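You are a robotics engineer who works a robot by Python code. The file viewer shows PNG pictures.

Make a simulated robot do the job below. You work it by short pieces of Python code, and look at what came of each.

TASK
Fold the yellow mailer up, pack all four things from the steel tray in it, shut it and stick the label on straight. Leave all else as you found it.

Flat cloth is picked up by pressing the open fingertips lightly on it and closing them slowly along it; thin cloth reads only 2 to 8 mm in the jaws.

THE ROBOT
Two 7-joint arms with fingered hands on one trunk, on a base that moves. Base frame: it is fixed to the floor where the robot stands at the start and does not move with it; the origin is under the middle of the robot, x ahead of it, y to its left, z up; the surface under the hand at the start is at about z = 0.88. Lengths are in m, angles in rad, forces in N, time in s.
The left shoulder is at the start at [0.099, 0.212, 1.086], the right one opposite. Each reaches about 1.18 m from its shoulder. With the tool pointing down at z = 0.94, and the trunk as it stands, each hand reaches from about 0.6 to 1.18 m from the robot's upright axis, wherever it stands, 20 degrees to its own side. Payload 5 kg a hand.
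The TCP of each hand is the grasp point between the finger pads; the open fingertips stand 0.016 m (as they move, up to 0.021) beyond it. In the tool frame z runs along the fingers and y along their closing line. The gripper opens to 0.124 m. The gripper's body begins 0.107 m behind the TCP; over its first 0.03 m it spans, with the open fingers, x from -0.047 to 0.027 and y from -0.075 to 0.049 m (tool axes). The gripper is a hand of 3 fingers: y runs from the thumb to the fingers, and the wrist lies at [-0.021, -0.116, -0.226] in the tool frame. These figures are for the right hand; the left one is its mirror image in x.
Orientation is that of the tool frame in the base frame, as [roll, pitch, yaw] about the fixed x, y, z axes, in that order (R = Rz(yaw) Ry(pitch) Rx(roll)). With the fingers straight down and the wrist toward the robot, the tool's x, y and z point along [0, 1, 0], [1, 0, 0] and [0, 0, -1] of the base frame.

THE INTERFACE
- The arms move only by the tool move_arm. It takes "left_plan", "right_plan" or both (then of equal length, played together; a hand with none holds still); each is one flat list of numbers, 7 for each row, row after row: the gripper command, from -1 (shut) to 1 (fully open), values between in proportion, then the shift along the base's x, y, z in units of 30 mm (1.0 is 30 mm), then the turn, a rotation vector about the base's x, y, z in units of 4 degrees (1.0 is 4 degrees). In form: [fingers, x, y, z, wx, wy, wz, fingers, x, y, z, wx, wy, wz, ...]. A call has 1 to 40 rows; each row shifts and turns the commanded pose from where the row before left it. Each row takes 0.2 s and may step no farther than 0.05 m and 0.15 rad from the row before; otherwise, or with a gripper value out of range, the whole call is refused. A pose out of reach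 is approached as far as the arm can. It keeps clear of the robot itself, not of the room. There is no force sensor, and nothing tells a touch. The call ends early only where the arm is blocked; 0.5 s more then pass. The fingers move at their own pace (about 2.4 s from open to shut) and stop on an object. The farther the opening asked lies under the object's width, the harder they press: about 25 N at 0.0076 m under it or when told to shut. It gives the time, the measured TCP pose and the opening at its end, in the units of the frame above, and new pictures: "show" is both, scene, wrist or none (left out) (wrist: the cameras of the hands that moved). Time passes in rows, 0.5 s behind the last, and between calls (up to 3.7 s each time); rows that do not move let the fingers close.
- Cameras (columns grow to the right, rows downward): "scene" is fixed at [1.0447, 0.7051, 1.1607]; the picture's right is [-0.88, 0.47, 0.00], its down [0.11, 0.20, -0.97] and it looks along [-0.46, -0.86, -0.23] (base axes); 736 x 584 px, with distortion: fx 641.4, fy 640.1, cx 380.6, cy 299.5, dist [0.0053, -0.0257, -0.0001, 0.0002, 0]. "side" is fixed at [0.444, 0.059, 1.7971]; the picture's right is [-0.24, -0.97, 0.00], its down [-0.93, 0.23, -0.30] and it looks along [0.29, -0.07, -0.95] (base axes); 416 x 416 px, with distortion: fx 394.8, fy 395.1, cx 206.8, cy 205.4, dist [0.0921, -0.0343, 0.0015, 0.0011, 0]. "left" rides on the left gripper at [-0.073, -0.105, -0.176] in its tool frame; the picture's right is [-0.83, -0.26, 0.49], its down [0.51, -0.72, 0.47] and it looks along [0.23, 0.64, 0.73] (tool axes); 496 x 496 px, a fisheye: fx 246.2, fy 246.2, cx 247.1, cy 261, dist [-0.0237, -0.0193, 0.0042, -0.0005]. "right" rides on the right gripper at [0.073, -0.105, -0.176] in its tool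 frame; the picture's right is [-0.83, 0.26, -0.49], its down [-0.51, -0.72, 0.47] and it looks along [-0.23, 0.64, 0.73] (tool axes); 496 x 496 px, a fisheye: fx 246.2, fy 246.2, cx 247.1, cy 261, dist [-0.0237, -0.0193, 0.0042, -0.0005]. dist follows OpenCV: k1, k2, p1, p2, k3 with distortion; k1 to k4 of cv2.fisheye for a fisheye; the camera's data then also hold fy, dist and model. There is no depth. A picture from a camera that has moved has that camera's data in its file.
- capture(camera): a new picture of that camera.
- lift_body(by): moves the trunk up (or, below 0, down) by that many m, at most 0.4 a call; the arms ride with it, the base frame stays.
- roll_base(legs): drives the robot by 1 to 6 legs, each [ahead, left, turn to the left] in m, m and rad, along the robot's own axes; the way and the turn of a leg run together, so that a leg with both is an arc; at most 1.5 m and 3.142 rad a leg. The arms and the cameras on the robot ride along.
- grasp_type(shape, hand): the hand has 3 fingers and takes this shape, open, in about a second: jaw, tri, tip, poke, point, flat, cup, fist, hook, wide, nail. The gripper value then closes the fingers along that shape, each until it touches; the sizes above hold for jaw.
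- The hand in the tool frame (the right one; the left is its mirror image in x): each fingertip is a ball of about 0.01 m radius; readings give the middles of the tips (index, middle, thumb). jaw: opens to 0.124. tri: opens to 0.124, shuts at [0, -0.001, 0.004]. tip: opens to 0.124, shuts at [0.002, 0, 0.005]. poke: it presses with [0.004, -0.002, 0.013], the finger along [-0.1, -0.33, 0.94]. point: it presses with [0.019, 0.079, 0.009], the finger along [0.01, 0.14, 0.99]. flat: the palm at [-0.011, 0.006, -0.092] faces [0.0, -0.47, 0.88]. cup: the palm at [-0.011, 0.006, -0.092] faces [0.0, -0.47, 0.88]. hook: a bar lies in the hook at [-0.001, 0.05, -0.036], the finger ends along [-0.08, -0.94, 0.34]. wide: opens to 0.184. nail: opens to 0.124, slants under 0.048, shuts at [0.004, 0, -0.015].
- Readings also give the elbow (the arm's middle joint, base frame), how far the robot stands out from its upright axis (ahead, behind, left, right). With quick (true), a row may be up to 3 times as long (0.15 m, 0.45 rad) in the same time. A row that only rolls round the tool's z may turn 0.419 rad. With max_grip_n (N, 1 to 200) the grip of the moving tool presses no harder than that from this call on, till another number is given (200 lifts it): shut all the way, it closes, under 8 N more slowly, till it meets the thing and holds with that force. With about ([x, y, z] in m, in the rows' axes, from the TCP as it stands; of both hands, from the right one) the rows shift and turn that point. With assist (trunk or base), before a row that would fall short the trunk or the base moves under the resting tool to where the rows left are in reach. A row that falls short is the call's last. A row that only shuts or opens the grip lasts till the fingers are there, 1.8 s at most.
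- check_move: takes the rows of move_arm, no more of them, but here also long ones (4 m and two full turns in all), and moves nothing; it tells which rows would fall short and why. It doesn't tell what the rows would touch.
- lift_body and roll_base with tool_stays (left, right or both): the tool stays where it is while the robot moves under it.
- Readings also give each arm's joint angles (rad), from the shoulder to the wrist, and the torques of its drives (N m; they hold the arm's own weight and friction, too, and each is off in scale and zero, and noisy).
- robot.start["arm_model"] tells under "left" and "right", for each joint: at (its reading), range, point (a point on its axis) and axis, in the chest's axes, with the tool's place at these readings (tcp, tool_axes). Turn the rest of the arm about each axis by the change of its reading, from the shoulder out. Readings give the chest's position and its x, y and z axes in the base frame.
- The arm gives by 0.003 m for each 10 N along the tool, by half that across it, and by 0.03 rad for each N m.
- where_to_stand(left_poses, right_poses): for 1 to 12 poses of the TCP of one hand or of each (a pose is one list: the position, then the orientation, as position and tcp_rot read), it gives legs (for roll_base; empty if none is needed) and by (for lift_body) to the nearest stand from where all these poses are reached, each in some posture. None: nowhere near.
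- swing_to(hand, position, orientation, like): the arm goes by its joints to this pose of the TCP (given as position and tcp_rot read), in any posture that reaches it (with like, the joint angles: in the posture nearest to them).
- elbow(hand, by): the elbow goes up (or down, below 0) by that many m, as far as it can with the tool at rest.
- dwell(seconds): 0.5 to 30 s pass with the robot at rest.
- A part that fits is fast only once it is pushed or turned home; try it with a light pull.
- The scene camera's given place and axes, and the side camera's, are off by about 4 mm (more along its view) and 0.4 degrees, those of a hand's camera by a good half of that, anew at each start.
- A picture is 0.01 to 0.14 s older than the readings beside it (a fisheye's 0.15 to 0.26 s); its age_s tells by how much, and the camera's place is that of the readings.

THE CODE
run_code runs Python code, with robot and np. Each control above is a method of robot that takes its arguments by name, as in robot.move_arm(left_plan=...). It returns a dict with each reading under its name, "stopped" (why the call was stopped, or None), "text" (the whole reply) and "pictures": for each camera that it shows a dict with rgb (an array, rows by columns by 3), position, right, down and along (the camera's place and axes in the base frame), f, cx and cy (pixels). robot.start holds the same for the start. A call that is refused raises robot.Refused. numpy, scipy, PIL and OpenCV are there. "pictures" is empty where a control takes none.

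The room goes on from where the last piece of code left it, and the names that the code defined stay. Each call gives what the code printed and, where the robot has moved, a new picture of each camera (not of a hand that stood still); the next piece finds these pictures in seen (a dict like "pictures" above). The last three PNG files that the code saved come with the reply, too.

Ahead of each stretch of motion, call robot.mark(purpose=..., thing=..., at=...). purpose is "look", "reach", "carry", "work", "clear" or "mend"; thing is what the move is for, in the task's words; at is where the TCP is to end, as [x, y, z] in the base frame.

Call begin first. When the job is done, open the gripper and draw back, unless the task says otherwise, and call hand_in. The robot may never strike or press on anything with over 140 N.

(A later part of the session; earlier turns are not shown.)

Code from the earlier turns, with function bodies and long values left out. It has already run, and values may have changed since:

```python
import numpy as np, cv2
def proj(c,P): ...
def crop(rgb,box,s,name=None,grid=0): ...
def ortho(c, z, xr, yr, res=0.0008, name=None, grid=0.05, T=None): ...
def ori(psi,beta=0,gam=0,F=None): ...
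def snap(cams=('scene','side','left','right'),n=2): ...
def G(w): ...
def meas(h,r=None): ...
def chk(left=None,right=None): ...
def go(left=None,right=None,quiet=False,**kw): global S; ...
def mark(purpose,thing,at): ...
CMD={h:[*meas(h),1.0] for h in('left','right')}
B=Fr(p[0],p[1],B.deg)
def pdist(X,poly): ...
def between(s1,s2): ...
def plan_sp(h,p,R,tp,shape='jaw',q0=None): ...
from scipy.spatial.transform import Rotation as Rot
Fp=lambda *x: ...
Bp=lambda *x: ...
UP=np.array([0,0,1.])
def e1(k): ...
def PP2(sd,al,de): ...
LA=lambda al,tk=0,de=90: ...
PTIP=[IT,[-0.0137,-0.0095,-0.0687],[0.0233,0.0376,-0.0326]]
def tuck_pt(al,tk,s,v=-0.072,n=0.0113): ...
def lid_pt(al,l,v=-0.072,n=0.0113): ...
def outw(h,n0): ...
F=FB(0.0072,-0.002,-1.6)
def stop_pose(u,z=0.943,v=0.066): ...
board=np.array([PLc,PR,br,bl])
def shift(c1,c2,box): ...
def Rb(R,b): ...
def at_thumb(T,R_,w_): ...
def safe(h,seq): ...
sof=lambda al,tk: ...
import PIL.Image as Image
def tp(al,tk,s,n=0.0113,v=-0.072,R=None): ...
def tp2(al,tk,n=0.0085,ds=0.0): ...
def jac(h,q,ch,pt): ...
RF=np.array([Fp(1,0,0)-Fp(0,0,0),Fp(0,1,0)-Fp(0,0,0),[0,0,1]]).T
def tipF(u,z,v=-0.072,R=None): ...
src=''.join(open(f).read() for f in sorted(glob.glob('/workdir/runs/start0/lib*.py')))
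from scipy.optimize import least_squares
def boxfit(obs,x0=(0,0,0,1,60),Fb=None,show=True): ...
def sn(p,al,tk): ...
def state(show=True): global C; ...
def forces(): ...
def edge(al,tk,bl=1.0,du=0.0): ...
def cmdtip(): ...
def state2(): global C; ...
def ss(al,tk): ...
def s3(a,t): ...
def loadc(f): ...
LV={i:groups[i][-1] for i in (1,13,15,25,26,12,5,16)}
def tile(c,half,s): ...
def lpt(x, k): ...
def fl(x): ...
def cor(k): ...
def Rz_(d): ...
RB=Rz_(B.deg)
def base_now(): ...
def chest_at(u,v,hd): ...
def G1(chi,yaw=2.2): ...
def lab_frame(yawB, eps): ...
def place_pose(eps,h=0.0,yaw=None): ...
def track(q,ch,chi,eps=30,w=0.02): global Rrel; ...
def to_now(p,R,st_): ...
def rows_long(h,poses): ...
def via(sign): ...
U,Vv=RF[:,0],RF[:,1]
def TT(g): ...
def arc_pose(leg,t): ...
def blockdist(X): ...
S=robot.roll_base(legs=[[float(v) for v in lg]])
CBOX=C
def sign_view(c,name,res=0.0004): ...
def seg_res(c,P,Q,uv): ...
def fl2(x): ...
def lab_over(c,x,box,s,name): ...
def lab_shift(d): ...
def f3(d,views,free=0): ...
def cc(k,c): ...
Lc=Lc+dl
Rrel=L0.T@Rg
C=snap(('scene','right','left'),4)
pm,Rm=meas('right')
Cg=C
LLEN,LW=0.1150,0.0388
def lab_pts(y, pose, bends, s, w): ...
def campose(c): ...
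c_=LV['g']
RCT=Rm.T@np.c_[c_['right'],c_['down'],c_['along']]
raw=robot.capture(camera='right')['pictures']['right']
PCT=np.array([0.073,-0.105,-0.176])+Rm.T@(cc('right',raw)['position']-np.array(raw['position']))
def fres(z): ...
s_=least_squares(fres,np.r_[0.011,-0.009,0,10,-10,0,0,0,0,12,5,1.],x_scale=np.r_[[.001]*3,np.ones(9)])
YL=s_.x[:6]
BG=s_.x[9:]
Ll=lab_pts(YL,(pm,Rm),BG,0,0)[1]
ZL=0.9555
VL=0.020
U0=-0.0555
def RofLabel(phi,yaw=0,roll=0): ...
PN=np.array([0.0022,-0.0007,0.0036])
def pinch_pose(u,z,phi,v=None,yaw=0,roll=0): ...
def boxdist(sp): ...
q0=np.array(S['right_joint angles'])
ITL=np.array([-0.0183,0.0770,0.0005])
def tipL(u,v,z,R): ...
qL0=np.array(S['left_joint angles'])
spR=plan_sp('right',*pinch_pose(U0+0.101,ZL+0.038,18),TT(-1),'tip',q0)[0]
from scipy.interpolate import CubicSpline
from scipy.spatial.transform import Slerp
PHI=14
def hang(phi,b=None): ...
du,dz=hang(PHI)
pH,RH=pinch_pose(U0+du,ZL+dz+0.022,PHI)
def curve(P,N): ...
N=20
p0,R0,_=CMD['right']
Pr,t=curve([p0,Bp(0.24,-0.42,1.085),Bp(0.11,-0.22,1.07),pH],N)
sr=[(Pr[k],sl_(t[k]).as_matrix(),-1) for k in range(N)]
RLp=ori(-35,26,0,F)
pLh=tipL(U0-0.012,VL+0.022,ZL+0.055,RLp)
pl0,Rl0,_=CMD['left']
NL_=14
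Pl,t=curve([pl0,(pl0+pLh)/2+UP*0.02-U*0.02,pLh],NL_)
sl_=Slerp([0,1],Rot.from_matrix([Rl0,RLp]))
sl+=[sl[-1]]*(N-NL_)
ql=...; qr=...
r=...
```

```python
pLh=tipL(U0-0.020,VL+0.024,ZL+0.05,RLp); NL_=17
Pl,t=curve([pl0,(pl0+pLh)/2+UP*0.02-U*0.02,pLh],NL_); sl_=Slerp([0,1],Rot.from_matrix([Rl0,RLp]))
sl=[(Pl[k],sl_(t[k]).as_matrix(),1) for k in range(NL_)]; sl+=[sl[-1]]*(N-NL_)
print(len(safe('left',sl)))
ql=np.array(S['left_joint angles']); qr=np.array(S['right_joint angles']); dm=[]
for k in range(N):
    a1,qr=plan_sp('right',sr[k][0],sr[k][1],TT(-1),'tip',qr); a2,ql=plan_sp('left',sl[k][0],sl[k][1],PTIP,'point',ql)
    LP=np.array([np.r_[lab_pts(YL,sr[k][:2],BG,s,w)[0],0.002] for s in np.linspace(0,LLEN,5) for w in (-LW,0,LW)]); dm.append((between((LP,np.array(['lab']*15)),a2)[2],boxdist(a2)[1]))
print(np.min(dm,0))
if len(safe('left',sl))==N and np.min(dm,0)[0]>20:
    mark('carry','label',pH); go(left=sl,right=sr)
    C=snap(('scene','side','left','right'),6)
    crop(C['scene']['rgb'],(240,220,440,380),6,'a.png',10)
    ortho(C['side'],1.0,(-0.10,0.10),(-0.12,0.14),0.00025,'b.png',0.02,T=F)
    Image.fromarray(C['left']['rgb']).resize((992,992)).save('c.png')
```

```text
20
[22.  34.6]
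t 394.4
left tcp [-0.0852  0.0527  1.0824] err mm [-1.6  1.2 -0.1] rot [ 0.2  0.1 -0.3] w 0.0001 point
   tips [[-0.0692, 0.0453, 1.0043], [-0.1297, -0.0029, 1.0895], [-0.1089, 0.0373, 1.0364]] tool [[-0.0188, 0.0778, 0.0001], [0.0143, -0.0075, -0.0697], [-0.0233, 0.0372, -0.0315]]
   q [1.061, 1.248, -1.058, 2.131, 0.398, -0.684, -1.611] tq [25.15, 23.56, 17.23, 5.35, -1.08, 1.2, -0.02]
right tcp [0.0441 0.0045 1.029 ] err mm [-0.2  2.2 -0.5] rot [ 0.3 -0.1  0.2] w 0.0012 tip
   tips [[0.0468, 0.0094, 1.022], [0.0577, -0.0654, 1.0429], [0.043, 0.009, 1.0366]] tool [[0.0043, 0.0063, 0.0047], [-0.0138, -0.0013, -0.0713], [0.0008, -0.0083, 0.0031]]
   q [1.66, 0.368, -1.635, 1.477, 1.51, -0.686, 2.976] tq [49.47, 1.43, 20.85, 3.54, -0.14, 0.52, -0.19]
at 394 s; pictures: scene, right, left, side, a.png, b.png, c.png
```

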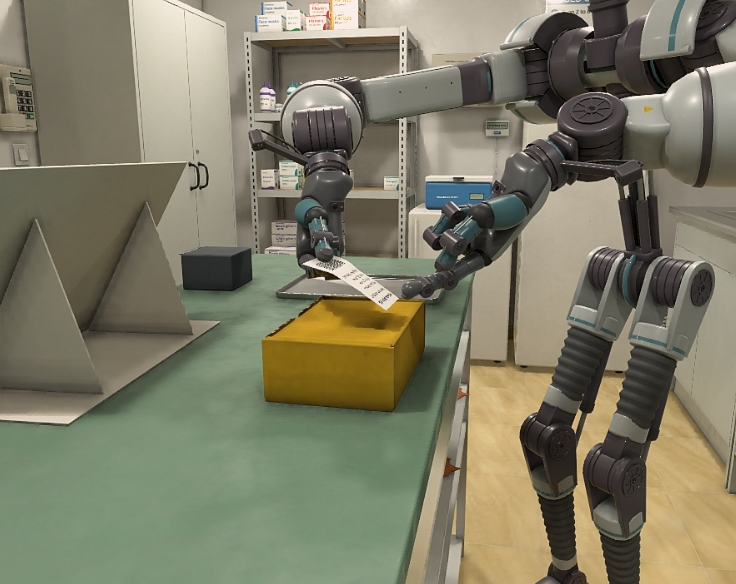

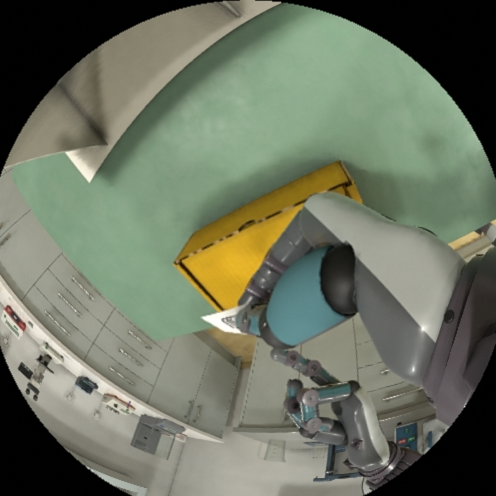

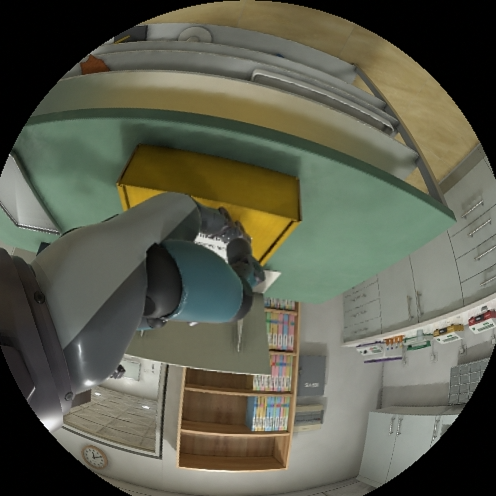

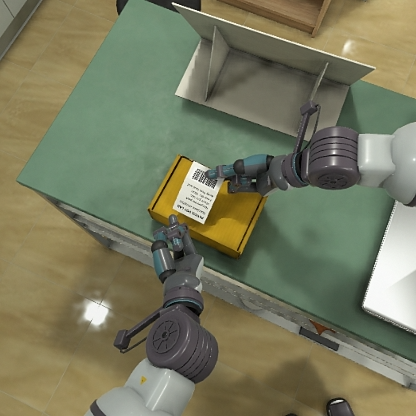

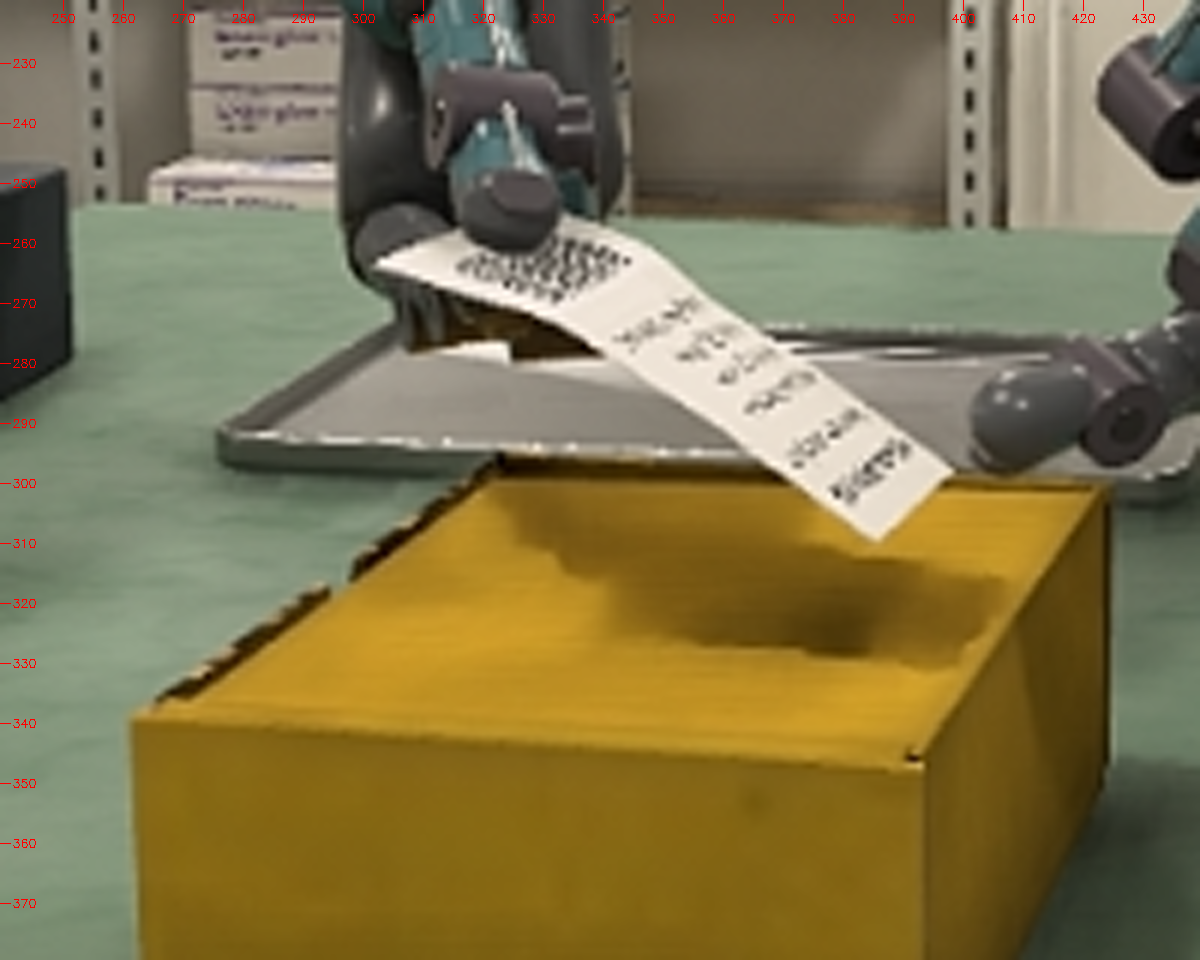

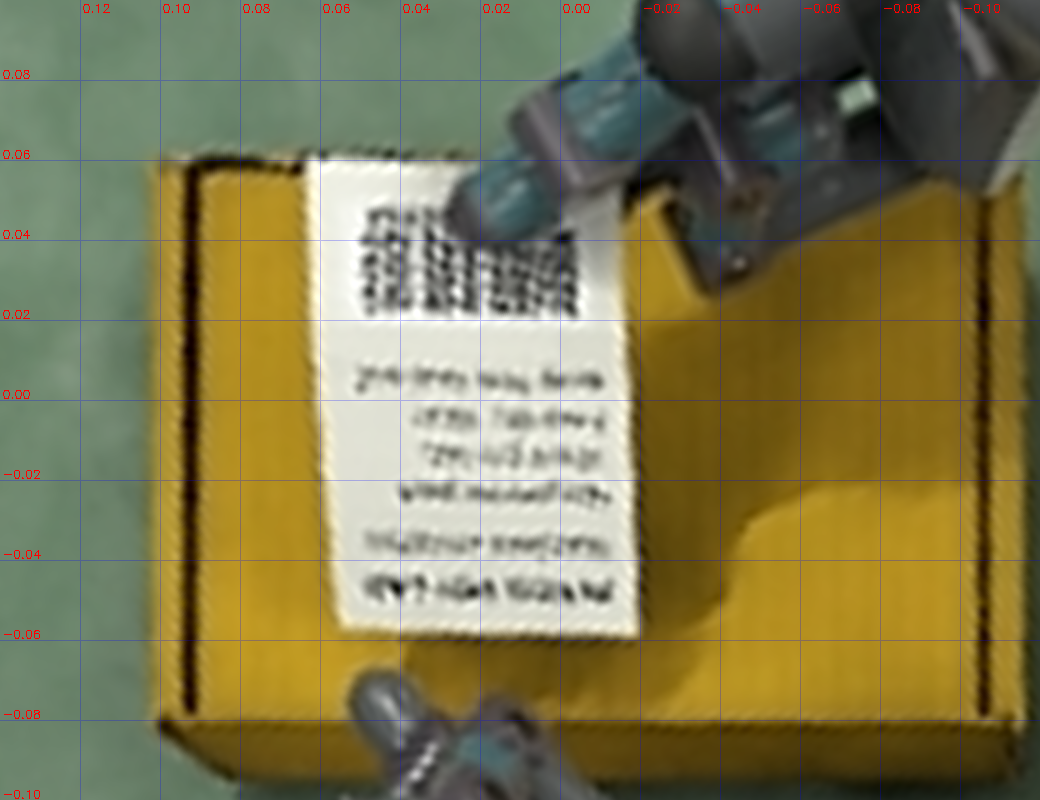

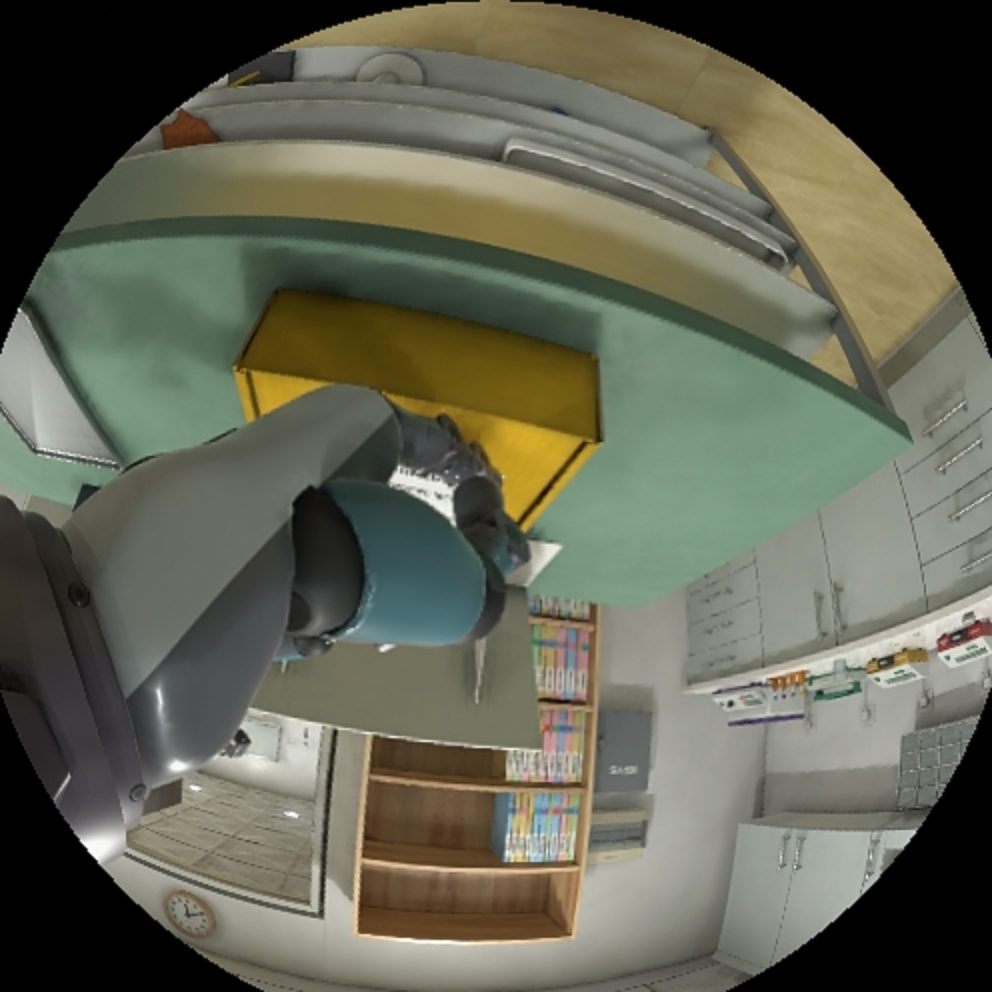

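```python
i=src.find('def ori('); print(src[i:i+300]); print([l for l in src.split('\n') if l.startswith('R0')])
sd=C['side']; sC=C['scene']
crop(sd['rgb'],(165,152,230,232),14,'a.png',5)
crop(C['right']['rgb'],(190,295,260,345),14,'b.png',5)
pm,Rm=campose(C['right']); print(F.inv(pm),F.inv(CMD['right'][0]))
```

```text
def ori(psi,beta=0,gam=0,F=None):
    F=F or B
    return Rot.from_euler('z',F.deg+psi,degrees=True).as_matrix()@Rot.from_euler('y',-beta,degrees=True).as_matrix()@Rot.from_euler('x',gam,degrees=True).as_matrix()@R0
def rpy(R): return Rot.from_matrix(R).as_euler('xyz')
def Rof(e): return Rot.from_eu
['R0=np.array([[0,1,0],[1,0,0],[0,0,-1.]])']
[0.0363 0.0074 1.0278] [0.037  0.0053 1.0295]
at 394 s; pictures: a.png, b.png
```

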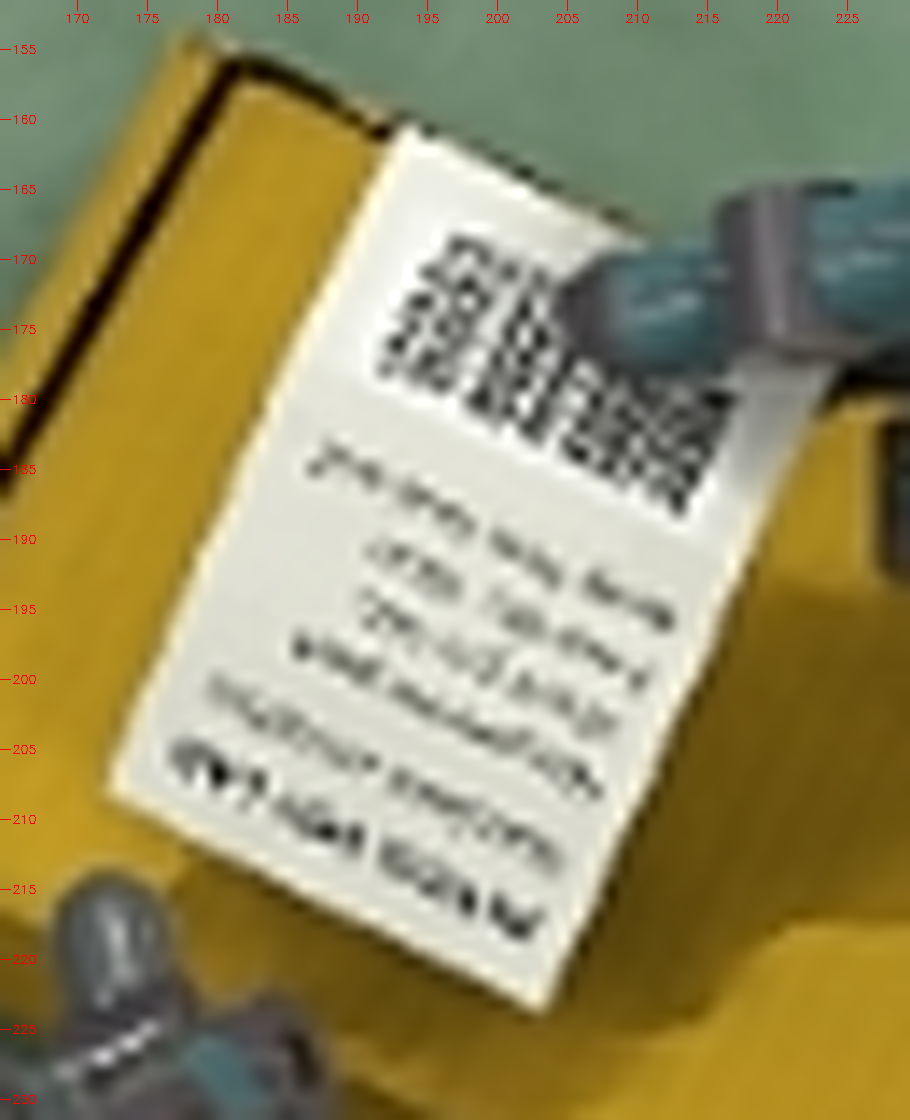

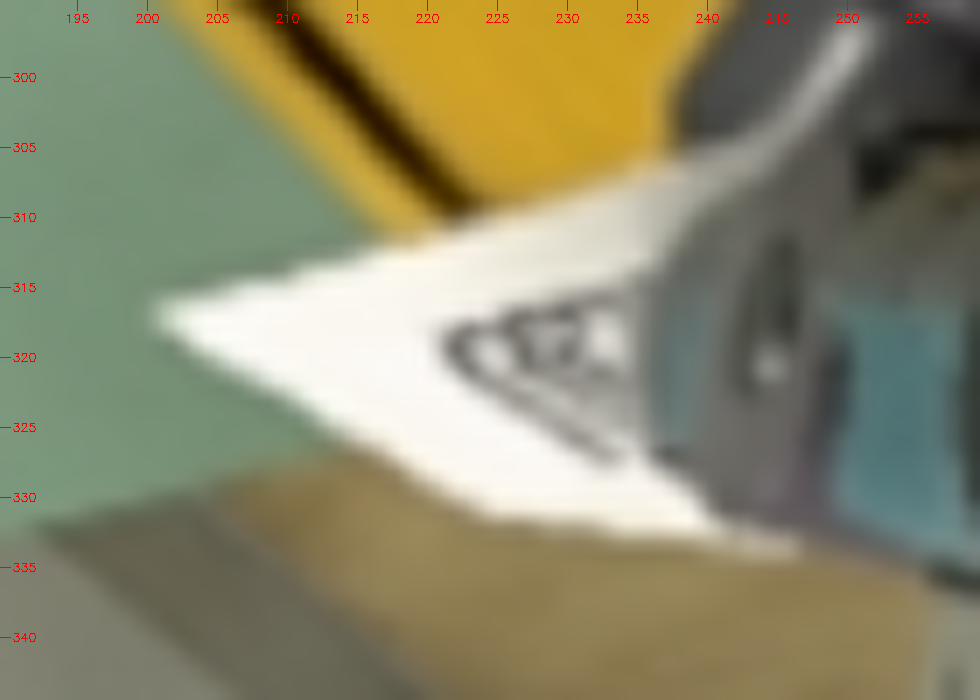

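```python
R0=np.array([[0,1,0],[1,0,0],[0,0,-1.]])
def lw(x,s,w):  # x: gripped end's middle (F), yaw, roll, three slopes, length, half width
    Rr=Rz_(x[3])@Rot.from_euler('x',x[4],degrees=True).as_matrix(); seg=x[8]/3; P=np.zeros(3)
    for k in range(3): P+=np.clip(s*x[8]-k*seg,0,seg)*np.array([-np.cos(np.radians(x[5+k])),0,-np.sin(np.radians(x[5+k]))])
    return F(x[:3]+Rr@(P+[0,w*x[9],0]))
def fitlab(pts_,lns,x0,wl=1.0):
    def f(x):
        r=[proj(c,lw(x,s,w))+(x[10:12] if c is sC else 0)-np.array(p) for c,s,w,p in pts_]
        r.append([seg_res(c,lw(x,*a),lw(x,*b),np.array(p)-(x[10:12] if c is sC else 0)) for c,a,b,p in lns]); r.append([(x[8]-0.115)*500*wl,(x[9]-0.0388)*1000*wl,x[10]*0.5,x[11]*0.5])
        return np.concatenate(r)
    s=least_squares(f,x0,x_scale=np.r_[[.001]*3,np.ones(5),.001,.001,1,1]); print(s.x.round(4),s.fun.round(1))
    print('sd',(np.sqrt(np.diag(np.linalg.inv(s.jac.T@s.jac)))*0.4).round(4)[:5]); return s.x
pts_=[(sd,0,1,(193,160.3)),(sd,1,1,(171.7,208.2)),(sd,1,-1,(203.4,224.1)),(sC,0,1,(302,263.5)),(sC,1/3,1,(334,273.5)),(sC,1/3,-1,(347,260)),(sC,1,1,(385.7,309.8)),(sC,1,-1,(398.5,298))]
lns=[(sd,(0,-1),(1/3,-1),(224.2,178)),(sd,(0,1),(0,-1),(210.5,168.7)),(sd,(0,1),(1/3,1),(186,174.5)),(sC,(1/3,1),(2/3,1),(355,287)),(sC,(0,1),(0,-1),(315,258))]
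XL=fitlab(pts_,lns,np.r_[0.047,0.02,1.03,0,0,14,33,38,0.115,0.0388,0,0])
for s,w in ((0,1),(0,-1),(1,1),(1,-1)): print(F.inv(lw(XL,s,w)).round(4))
print('pinch',F.inv(pm+Rm@PN))
# the box's own heading in the same camera
o_=ortho(CBOX['side'],0.955,(-0.10,0.10),(-0.14,0.14),0.00025,'a.png',0,T=F).astype(float).sum(-1)
for v0 in (0.1045,-0.1055):
    us=np.linspace(-0.06,0.06,25); vs=[]
    for u_ in us:
        row=o_[int((0.10-u_)/0.00025)-6:int((0.10-u_)/0.00025)+6].mean(0); j=int((0.14-v0)/0.00025); seg_=row[j-18:j+19]; w_=np.clip(seg_.max()*0.8-seg_,0,None); vs.append(0.14-(j-18+(w_*np.arange(37)).sum()/w_.sum()+0.5)*0.00025)
    k_=np.polyfit(us,vs,1); print('slit',round(k_[1],4),round(np.degrees(k_[0]),2))
```

```text
[ 0.0479  0.02    1.0304  0.5294  0.8549 12.2614 32.0335 35.8099  0.1151  0.0382 -0.1084  0.0157] [-0.7  0.3  0.6  0.6  0.7 -0.5 -0.4  0.4 -1.4 -1.5  2.1  1.9  0.5  0.7 -0.5 -1.  -0.3 -0.  -0.2 -0.   0.6  0.  -0.6 -0.1  0. ]
sd [0.0005 0.0005 0.001  0.2921 0.3467]
[0.0475 0.0581 1.031 ]
[ 0.0482 -0.0182  1.0298]
[-0.0536  0.0579  0.98  ]
[-0.0529 -0.0184  0.9789]
pinch [0.0368 0.0116 1.0279]
slit 0.1041 -0.29
slit -0.1053 0.07
at 394 s; pictures: a.png
```

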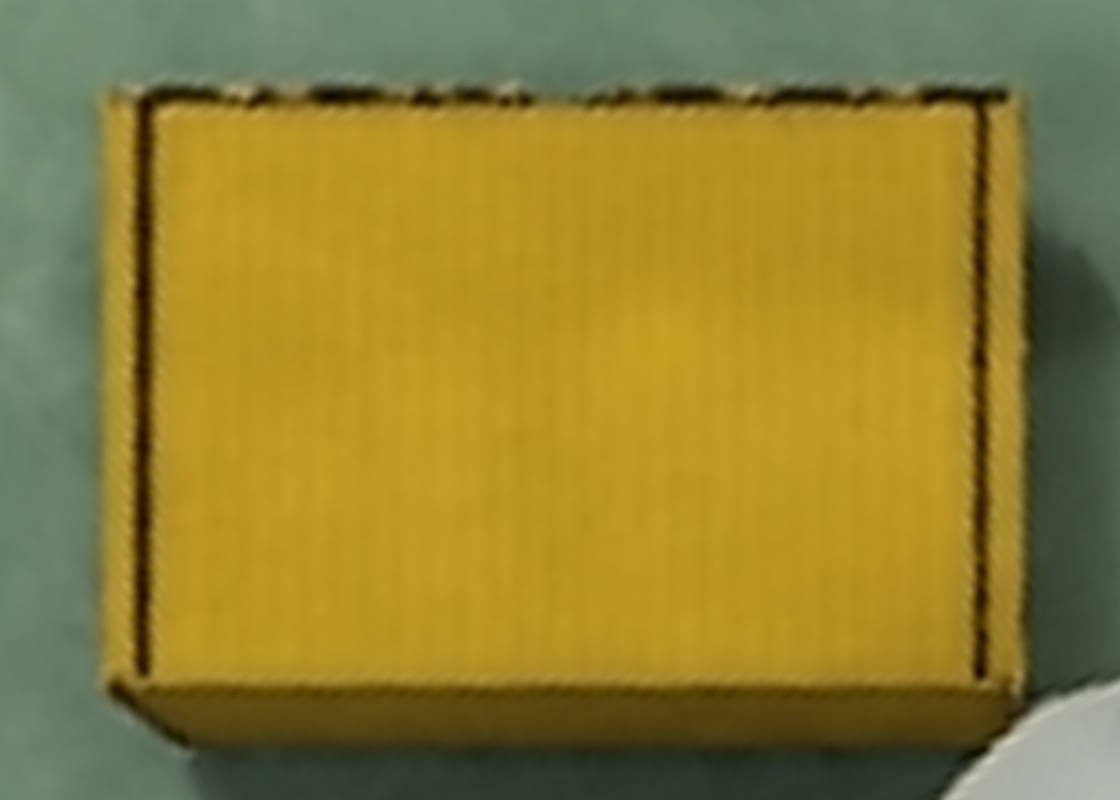

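```python
def palm_up(az,pitch):
    a=np.radians(az); z=np.array([np.cos(a),np.sin(a),0]); y=np.array([0,0,-1.]); R=np.c_[np.cross(y,z),y,z]
    return RF@R@Rot.from_euler('x',-pitch,degrees=True).as_matrix()
RN=palm_up(20,44); print((RF.T@RN).round(2)); print((RF.T@CMD['left'][1]).round(2))
ITL=np.array([-0.0188,0.0778,0.0001])
pc,Rc0,_=CMD['right']; pin0=pc+Rc0@PN
Qc=RF@Rz_(-0.55)@Rot.from_euler('x',-0.8,degrees=True).as_matrix()@RF.T; RP=Qc@Rc0
def pinR(du,dz,dv=0): return pin0+U*du+Vv*dv+UP*dz-RP@PN
N=8
pl0,Rl0,_=CMD['left']; t0=F.inv(pl0+Rl0@ITL); t1=np.array([-0.0535,0.0175,0.997]); sl_=Slerp([0,1],Rot.from_matrix([Rl0,RN]))
tt=np.arange(1,N+1)/N
sl=[]
for t in tt:
    R=sl_(t).as_matrix(); P=t0*(1-t)+t1*t+np.array([-0.012,0,0.006])*np.sin(np.pi*t); sl.append((tipL(*P,R),R,1))
zz=np.array([0.1,0.3,0.55,0.78,0.93,1,1,1])
sr=[(pinR(-0.0025*z,-0.0225*z),Rot.from_rotvec(Rot.from_matrix(Qc).as_rotvec()*min(1,2*z)).as_matrix()@Rc0,-1) for z in zz]
print(len(safe('left',sl)))
ql=np.array(S['left_joint angles']); qr=np.array(S['right_joint angles'])
LP0=np.array([lw(XL,s,w) for s in np.linspace(0,1,13) for w in np.linspace(-1,1,7)])
for k in range(N):
    a1,qr=plan_sp('right',sr[k][0],sr[k][1],TT(-1),'tip',qr); a2,ql=plan_sp('left',sl[k][0],sl[k][1],PTIP,'point',ql)
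    LP=np.c_[LP0+(sr[k][0]-pc),np.full(len(LP0),0.001)]
    print(k,ql.round(2),between(a1,a2),between((LP,np.array(['lab']*len(LP))),a2),boxdist(a1),boxdist(a2))
a2,ql=plan_sp('left',tipL(-0.045,0.0185,0.9587,RN),RN,PTIP,'point',ql); X,nm=a2; kp=nm!='idx3'
a1,qr=plan_sp('right',pinR(-0.012,-0.0235),RP,TT(-1),'tip',qr)
print('pressed',ql.round(2),boxdist((X[kp],nm[kp])),between(a1,a2),boxdist(a1))
r=chk(left=sl+[(tipL(-0.045,0.0185,0.9587,RN),RN,1)],right=sr+[(pinR(-0.012,-0.0235),RP,-1)])
```

```text
[[ 0.34 -0.65  0.68]
 [-0.94 -0.24  0.25]
 [ 0.   -0.72 -0.69]]
[[ 0.62  0.36  0.7 ]
 [-0.66 -0.25  0.71]
 [ 0.43 -0.9   0.08]]
8
0 [ 1.17  1.24 -1.11  2.11  0.64 -0.74 -1.85] ('idx3', 'idx3', 99) ('lab', 'idx3', 26) ('idx1', np.float64(27.6)) ('idx2', np.float64(38.7))
1 [ 1.25  1.22 -1.13  2.08  0.85 -0.83 -2.06] ('th3', 'idx3', 98) ('lab', 'idx3', 31) ('idx1', np.float64(23.3)) ('idx3', np.float64(41.2))
2 [ 1.32  1.18 -1.15  2.04  1.01 -0.94 -2.23] ('th3', 'idx3', 96) ('lab', 'idx3', 36) ('idx1', np.float64(17.9)) ('idx3', np.float64(41.6))
3 [ 1.38  1.13 -1.17  1.99  1.12 -1.06 -2.37] ('th3', 'idx3', 92) ('lab', 'idx3', 38) ('idx1', np.float64(12.7)) ('idx3', np.float64(40.9))
4 [ 1.43  1.07 -1.19  1.93  1.2  -1.19 -2.48] ('th3', 'idx3', 87) ('lab', 'idx3', 37) ('idx1', np.float64(9.4)) ('idx3', np.float64(39.4))
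5 [ 1.48  1.   -1.21  1.86  1.26 -1.31 -2.57] ('th3', 'idx3', 81) ('lab', 'idx3', 34) ('idx1', np.float64(7.8)) ('idx3', np.float64(37.2))
6 [ 1.53  0.92 -1.25  1.78  1.31 -1.42 -2.66] ('th2', 'mid1', 70) ('lab', 'idx3', 27) ('idx1', np.float64(7.8)) ('idx3', np.float64(34.4))
7 [ 1.63  0.86 -1.37  1.7   1.37 -1.48 -2.72] ('th2', 'mid2', 55) ('lab', 'idx3', 20) ('idx1', np.float64(7.8)) ('idx3', np.float64(31.1))
pressed [ 1.65  0.84 -1.48  1.66  1.38 -1.39 -2.72] ('idx2', np.float64(3.0)) ('th2', 'mid2', 22) ('idx1', np.float64(6.8))
check: every row is in reach
left fingertips at the last pose, as now bent (base frame): [[0.681, 0.037, 0.958], [0.679, 0.003, 1.069], [0.688, 0.039, 1.01]]
right fingertips at the last pose, as now bent (base frame): [[0.731, -0.017, 0.998], [0.694, -0.081, 1.022], [0.729, -0.014, 1.013]]
at 394 s; pictures: scene, side
```

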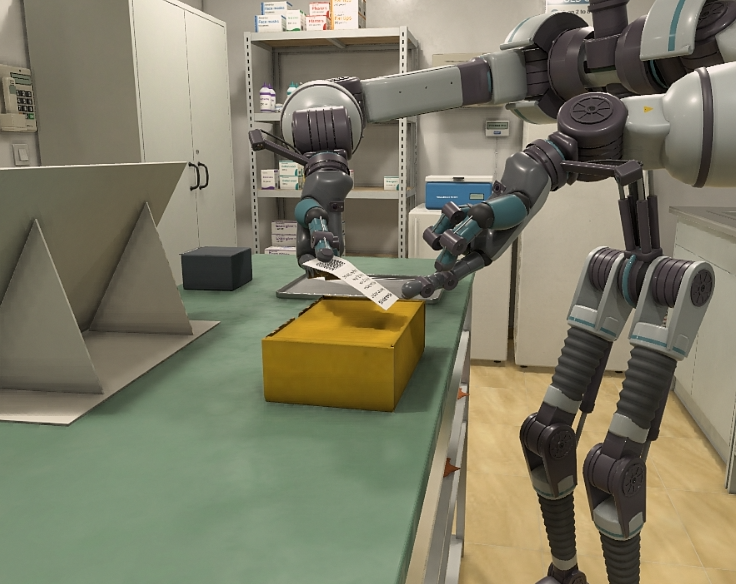

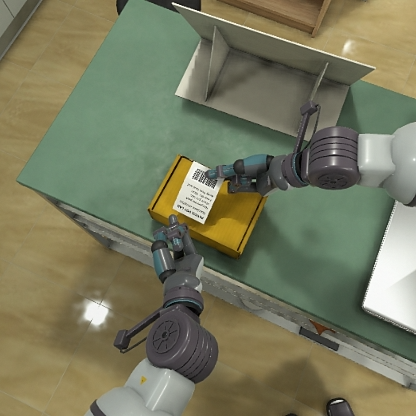

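```python
def side_pose(az,pitch,roll):
    return palm_up(az,pitch)@Rot.from_euler('z',roll,degrees=True).as_matrix()
for az,pi_,ro in ((45,45,-90),(40,48,-100),(35,50,-110),(30,52,-120)):
    R=side_pose(az,pi_,ro); a2,ql=plan_sp('left',tipL(-0.043,0.0195,0.9635,R),R,PTIP,'point',np.array(S['left_joint angles'])); X,nm=a2; kp=~np.isin(nm,['idx3','idx2'])
    Lp=np.c_[LP0+UP*-0.0225-U*0.0025,np.full(len(LP0),0.001)]
    print(az,pi_,ro,'x up',round(R[2,0],2),'turn',round(np.degrees(Rot.from_matrix(R@Rl0.T).magnitude())),ql.round(2),boxdist((X[kp],nm[kp])),between((Lp,np.array(['lab']*len(Lp))),(X[kp],nm[kp])),between(a1,a2),F.inv(X[nm=='wrist'][0,:3]).round(2))
```

```text
45 45 -90 x up 0.71 turn 80 [ 0.89  1.09 -0.72  1.73  1.62 -0.69 -1.57] ('th3', np.float64(20.9)) ('lab', 'th3', 31) ('idx3', 'idx2', 54) [-0.27  0.06  1.15]
40 48 -100 x up 0.66 turn 87 [ 0.81  1.05 -0.62  1.69  1.71 -0.71 -1.57] ('th3', np.float64(18.9)) ('lab', 'th3', 30) ('idx3', 'idx2', 54) [-0.28  0.08  1.14]
35 50 -110 x up 0.6 turn 94 [ 0.73  1.01 -0.52  1.66  1.76 -0.73 -1.56] ('th3', np.float64(17.1)) ('lab', 'th3', 29) ('idx3', 'idx2', 54) [-0.29  0.08  1.12]
30 52 -120 x up 0.53 turn 102 [ 0.68  0.98 -0.44  1.64  1.79 -0.75 -1.51] ('th3', np.float64(16.0)) ('lab', 'th3', 29) ('idx3', 'idx2', 55) [-0.3   0.09  1.1 ]
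at 394 s; pictures: none, as the robot has not moved
```

```python
RN=side_pose(45,48,-90); N=10
t1=np.array([-0.0505,0.0195,0.993]); sl_=Slerp([0,1],Rot.from_matrix([Rl0,RN]))
sl=[]
for t in np.arange(1,N+1)/N:
    R=sl_(t).as_matrix(); e_=t*t*(3-2*t); P=t0*(1-e_)+t1*e_+np.array([-0.008,0,0.005])*np.sin(np.pi*t); sl.append((tipL(*P,R),R,1))
zz=np.array([0.05,0.17,0.33,0.5,0.66,0.8,0.9,0.96,1,1])
sr=[(pinR(-0.0025*z,-0.0222*z),Rot.from_rotvec(Rot.from_matrix(Qc).as_rotvec()*min(1,2*z)).as_matrix()@Rc0,-1) for z in zz]
ql=np.array(S['left_joint angles']); qr=np.array(S['right_joint angles']); dm=[]
for k in range(N):
    a1,qr=plan_sp('right',sr[k][0],sr[k][1],TT(-1),'tip',qr); a2,ql=plan_sp('left',sl[k][0],sl[k][1],PTIP,'point',ql)
    LP=np.c_[LP0+(sr[k][0]-pc),np.full(len(LP0),0.001)]
    dm.append((between(a1,a2)[2],between((LP,np.array(['lab']*len(LP))),a2)[2],boxdist(a1)[1],boxdist(a2)[1]))
print(np.min(dm,0),len(safe('left',sl)))
r=chk(left=sl,right=sr)
if len(safe('left',sl))==N and np.min(dm)>6:
    mark('carry','label',sr[-1][0]); go(left=sl,right=sr)
    C=snap(('scene','side'),6)
    crop(C['scene']['rgb'],(270,250,430,360),8,'a.png',10)
    crop(C['side']['rgb'],(160,152,235,237),13,'b.png',5)
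```

```text
[66.  15.   8.1 27.1] 10
check: every row is in reach
left fingertips at the last pose, as now bent (base frame): [[0.677, 0.041, 0.992], [0.648, 0.124, 1.067], [0.65, 0.08, 1.014]]
right fingertips at the last pose, as now bent (base frame): [[0.738, -0.023, 0.999], [0.701, -0.087, 1.023], [0.736, -0.02, 1.014]]
t 396.9
left tcp [-0.0873  0.0853  1.0058] err mm [-1.2  0.3  0.1] rot [-0.1  0.1 -0. ] w 0.0001 point
   tips [[-0.044, 0.0192, 0.9931], [-0.1185, 0.0661, 1.0672], [-0.0896, 0.0319, 1.0137]] tool [[-0.0188, 0.0778, 0.0001], [0.0143, -0.0075, -0.0697], [-0.0233, 0.0372, -0.0315]]
   q [1.126, 1.176, -0.983, 1.73, 1.749, -0.668, -1.543] tq [29.16, 21.89, 19.05, 5.3, 0.45, 1.51, 0.42]
right tcp [0.0412 0.0032 1.0066] err mm [-0.6  0.8 -0.8] rot [ 0.1 -0.3 -0.1] w 0.0003 tip
   tips [[0.0431, 0.008, 0.9993], [0.0538, -0.0667, 1.0218], [0.0401, 0.0078, 1.0141]] tool [[0.0035, 0.0065, 0.0051], [-0.0138, -0.0013, -0.0713], [0.0008, -0.0083, 0.0031]]
   q [1.637, 0.356, -1.648, 1.463, 1.48, -0.681, 3.0] tq [49.83, 1.59, 20.84, 3.34, -0.03, 0.65, -0.26]
at 397 s; pictures: scene, right, left, side, a.png, b.png
```

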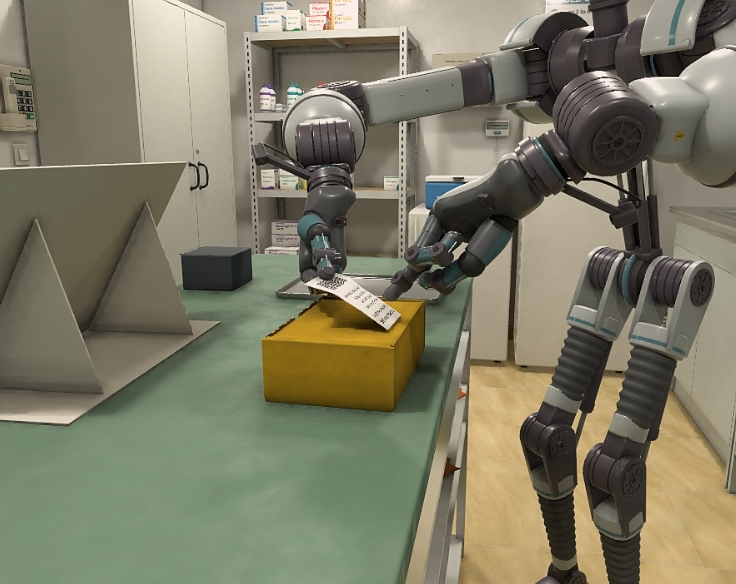

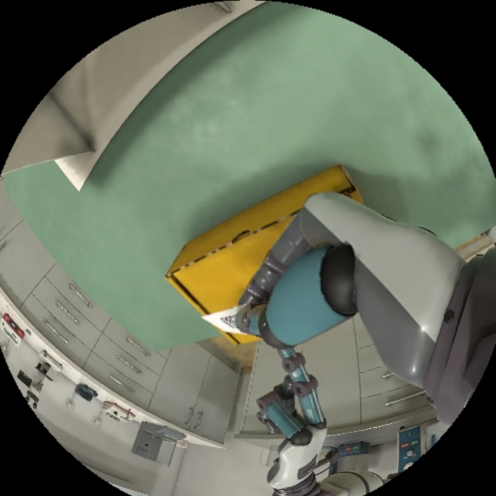

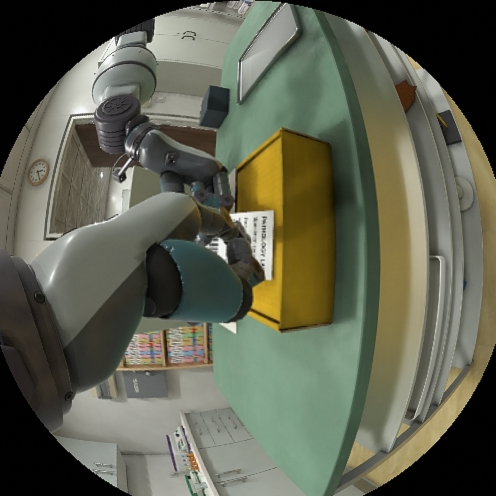

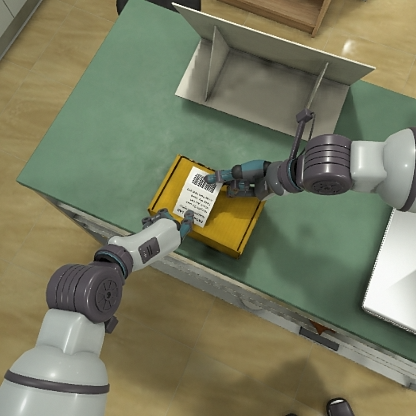

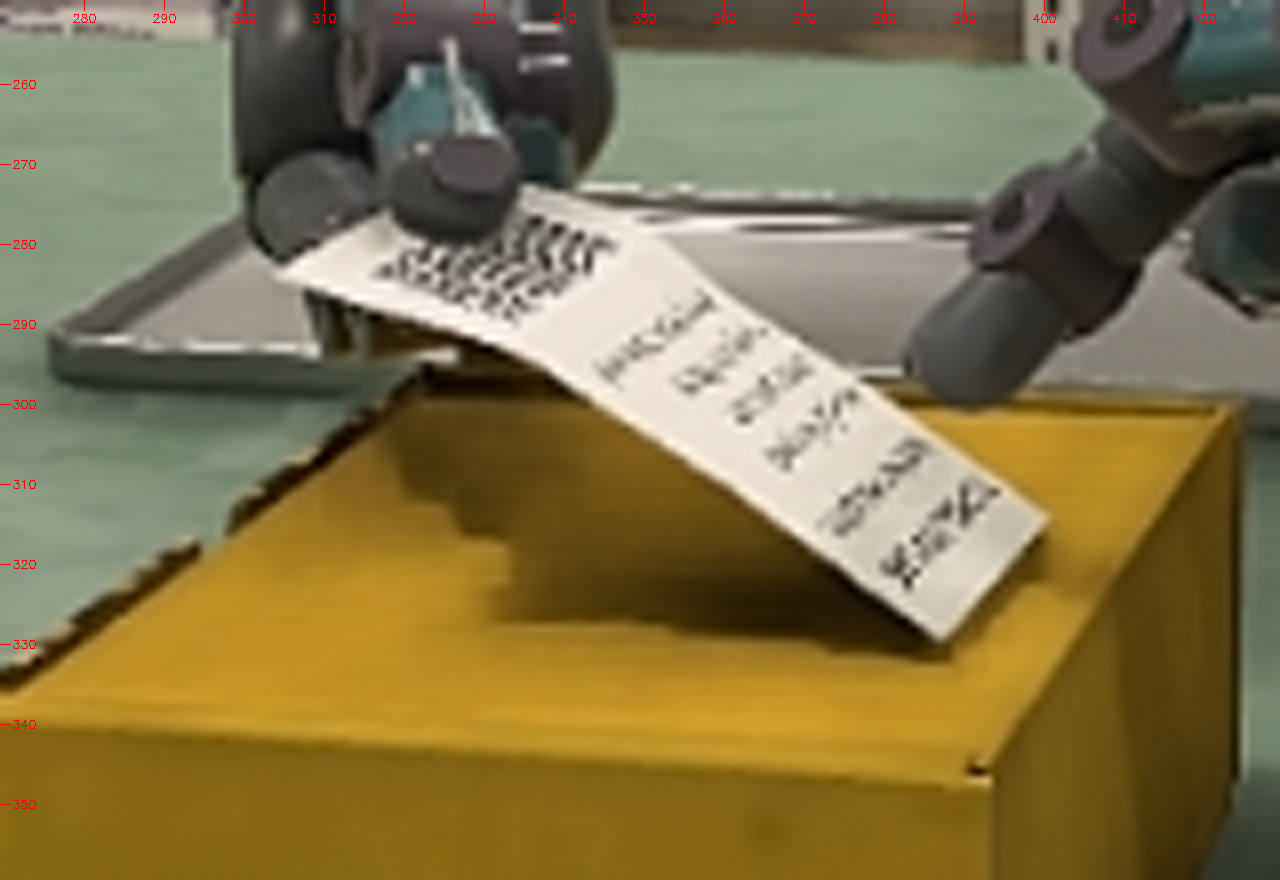

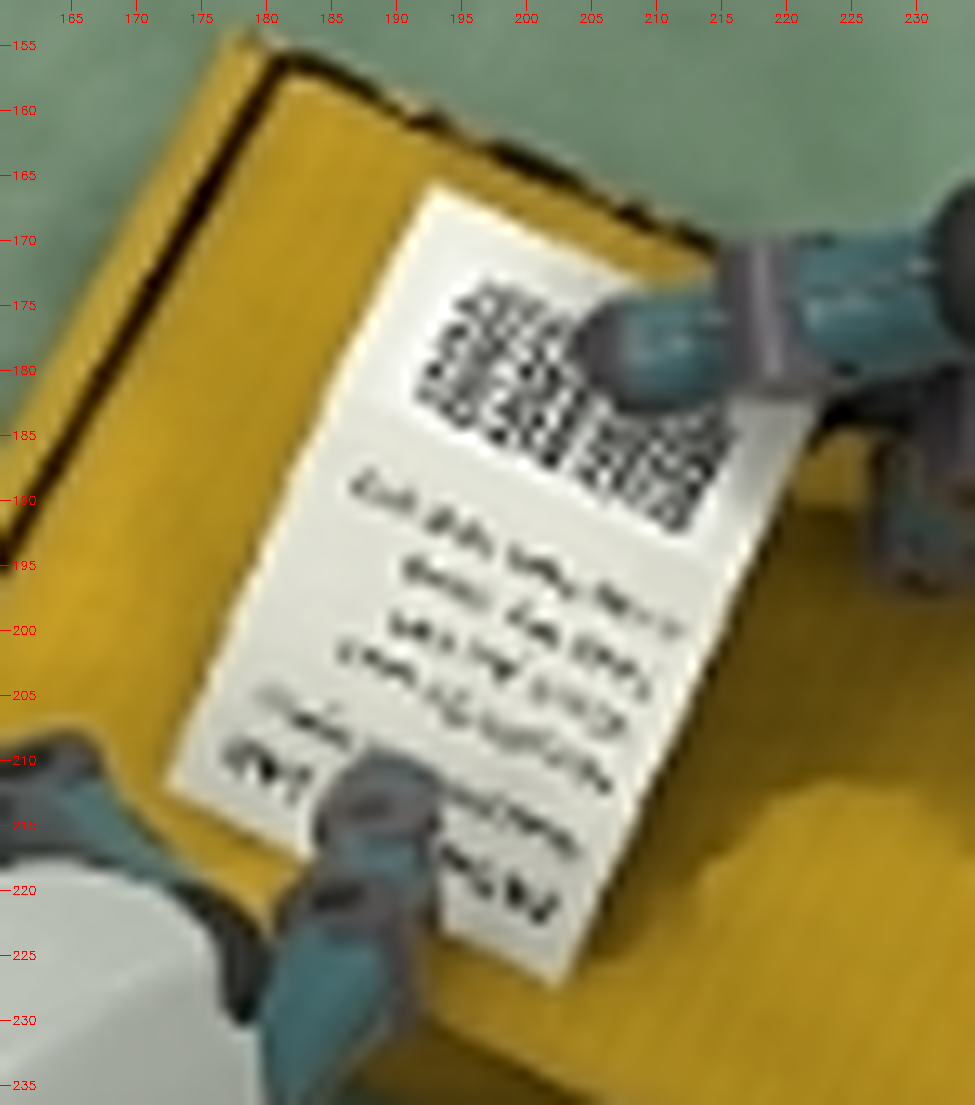

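```python
sd=C['side']; sC=C['scene']; lc=snap(('left',),6)['left']
pts_=[(sd,0,1,(192.7,165.5)),(sd,1,1,(172,211.8)),(sd,1,-1,(202.5,227.5)),(sC,0,1,(303.3,283.7)),(sC,1,1,(387,329.8)),(sC,1,-1,(400.7,314.2))]
lns=[(sd,(0,-1),(1/3,-1),(223,182.5)),(sd,(0,1),(0,-1),(209,173)),(sd,(0,1),(1/3,1),(186,179.5)),(sC,(1/3,1),(2/3,1),(355,307)),(sC,(0,1),(1/3,1),(330,292.3)),(sC,(0,1),(0,-1),(317,276))]
XL=fitlab(pts_,lns,XL)
for s,w in ((0,1),(0,-1),(1,1),(1,-1)): print(F.inv(lw(XL,s,w)).round(4))
ortho(lc,0.957,(-0.09,0.0),(-0.13,0.13),0.0002,'a.png',0.01,T=F)
```

```text
[ 0.0459  0.0194  1.007  -1.2647  0.3326 14.7427 29.5342 33.9341  0.1145  0.0384  0.09   -0.0116] [-0.  -0.1 -0.1  0.1  0.1 -0.2 -0.2 -0.1  0.2  0.1  0.  -0.   0.4 -0.2 -0.3  0.   0.   0.  -0.3 -0.4  0.  -0. ]
sd [0.0006 0.0005 0.001  0.3627 0.4659]
[0.0467 0.0577 1.0073]
[ 0.045  -0.019   1.0068]
[-0.055   0.0603  0.9574]
[-0.0567 -0.0165  0.957 ]
at 397 s; pictures: a.png
```

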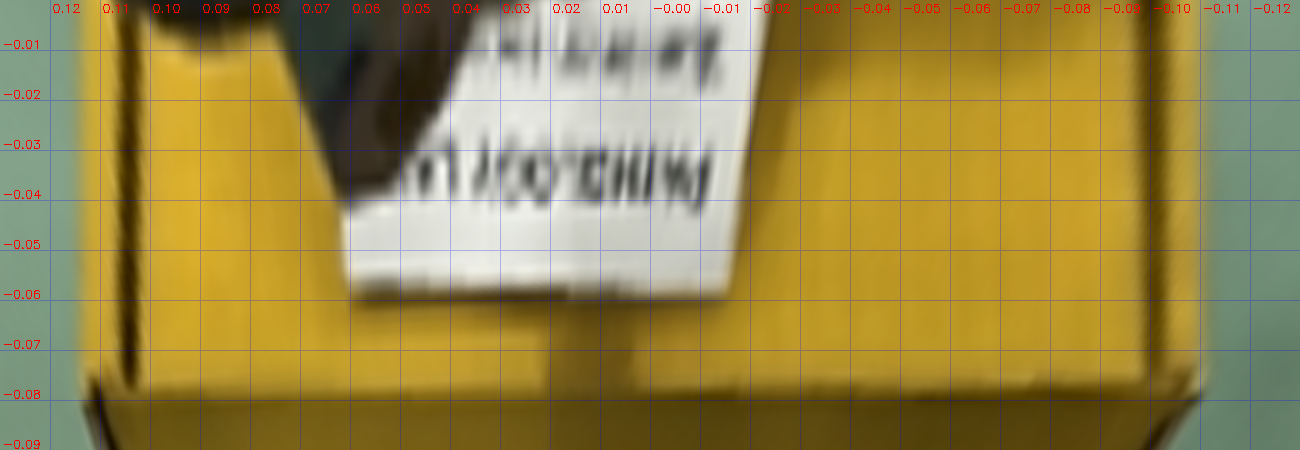

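```python
pc,Rc0,_=CMD['right']; E_=lw(XL,1,0)
Qc=RF@Rz_(1.15)@Rot.from_euler('x',-0.3,degrees=True).as_matrix()@RF.T; RP=Qc@Rc0; pP=E_+Qc@(pc-E_)-UP*0.0005
vE=F.inv(E_)[1]; print(F.inv(E_))
sl=[(tipL(u,vE-0.001,z,RN),RN,1) for u,z in ((-0.0445,0.982),(-0.0418,0.9755),(-0.0402,0.970),(-0.039,0.9655),(-0.039,0.9632))]
sr=[(pP-U*d,RP,-1) for d in (0,0.0012,0.0055,0.0105,0.011)]
r=chk(left=[CMD['left']]+sl,right=[(pP,RP,-1)]+sr)
mark('work','label',sr[-1][0])
go(right=[(pP,RP,-1)],max_grip_n=4,quiet=True)
go(left=sl,right=sr)
C=snap(('scene','side','left'),4)
crop(C['scene']['rgb'],(270,250,430,360),8,'a.png',10)
crop(C['side']['rgb'],(160,152,235,237),13,'b.png',5)
ortho(C['left'],0.957,(-0.09,0.0),(-0.13,0.13),0.0002,'c.png',0.01,T=F)
```

```text
[-0.0558  0.0219  0.9572]
check: every row is in reach
left fingertips at the last pose, as now bent (base frame): [[0.687, 0.034, 0.963], [0.658, 0.118, 1.037], [0.659, 0.073, 0.984]]
right fingertips at the last pose, as now bent (base frame): [[0.732, -0.014, 0.999], [0.696, -0.079, 1.023], [0.729, -0.012, 1.014]]
t 399.2
left tcp [-0.075   0.0864  0.9774] err mm [-0.5  0.3  1.5] rot [-0.4 -0.4 -0.3] w 0.119 point
   tips [[-0.0312, 0.0197, 0.9664], [-0.1068, 0.0677, 1.0387], [-0.0777, 0.0331, 0.9856]] tool [[-0.018, 0.0785, -0.0003], [0.0143, -0.0075, -0.0697], [-0.0233, 0.0372, -0.0315]]
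   q [1.098, 1.138, -0.983, 1.689, 1.749, -0.646, -1.58] tq [26.49, 20.52, 15.42, 5.4, 0.17, 0.87, 0.2]
right tcp [0.0307 0.0057 1.0057] err mm [-0.4  1.  -1.2] rot [ 0.2 -0.3 -0.1] w 0.0028 tip
   tips [[0.0331, 0.0083, 0.9966], [0.0434, -0.0584, 1.0227], [0.0296, 0.0104, 1.0132]] tool [[0.0031, 0.0087, 0.0032], [-0.0129, -0.004, -0.0662], [0.0008, -0.0083, 0.0031]]
   q [1.648, 0.346, -1.66, 1.463, 1.497, -0.681, 2.988] tq [51.28, 1.32, 22.81, 3.46, -0.38, 0.79, -0.29]
at 399 s; pictures: scene, right, left, side, a.png, b.png, c.png
```

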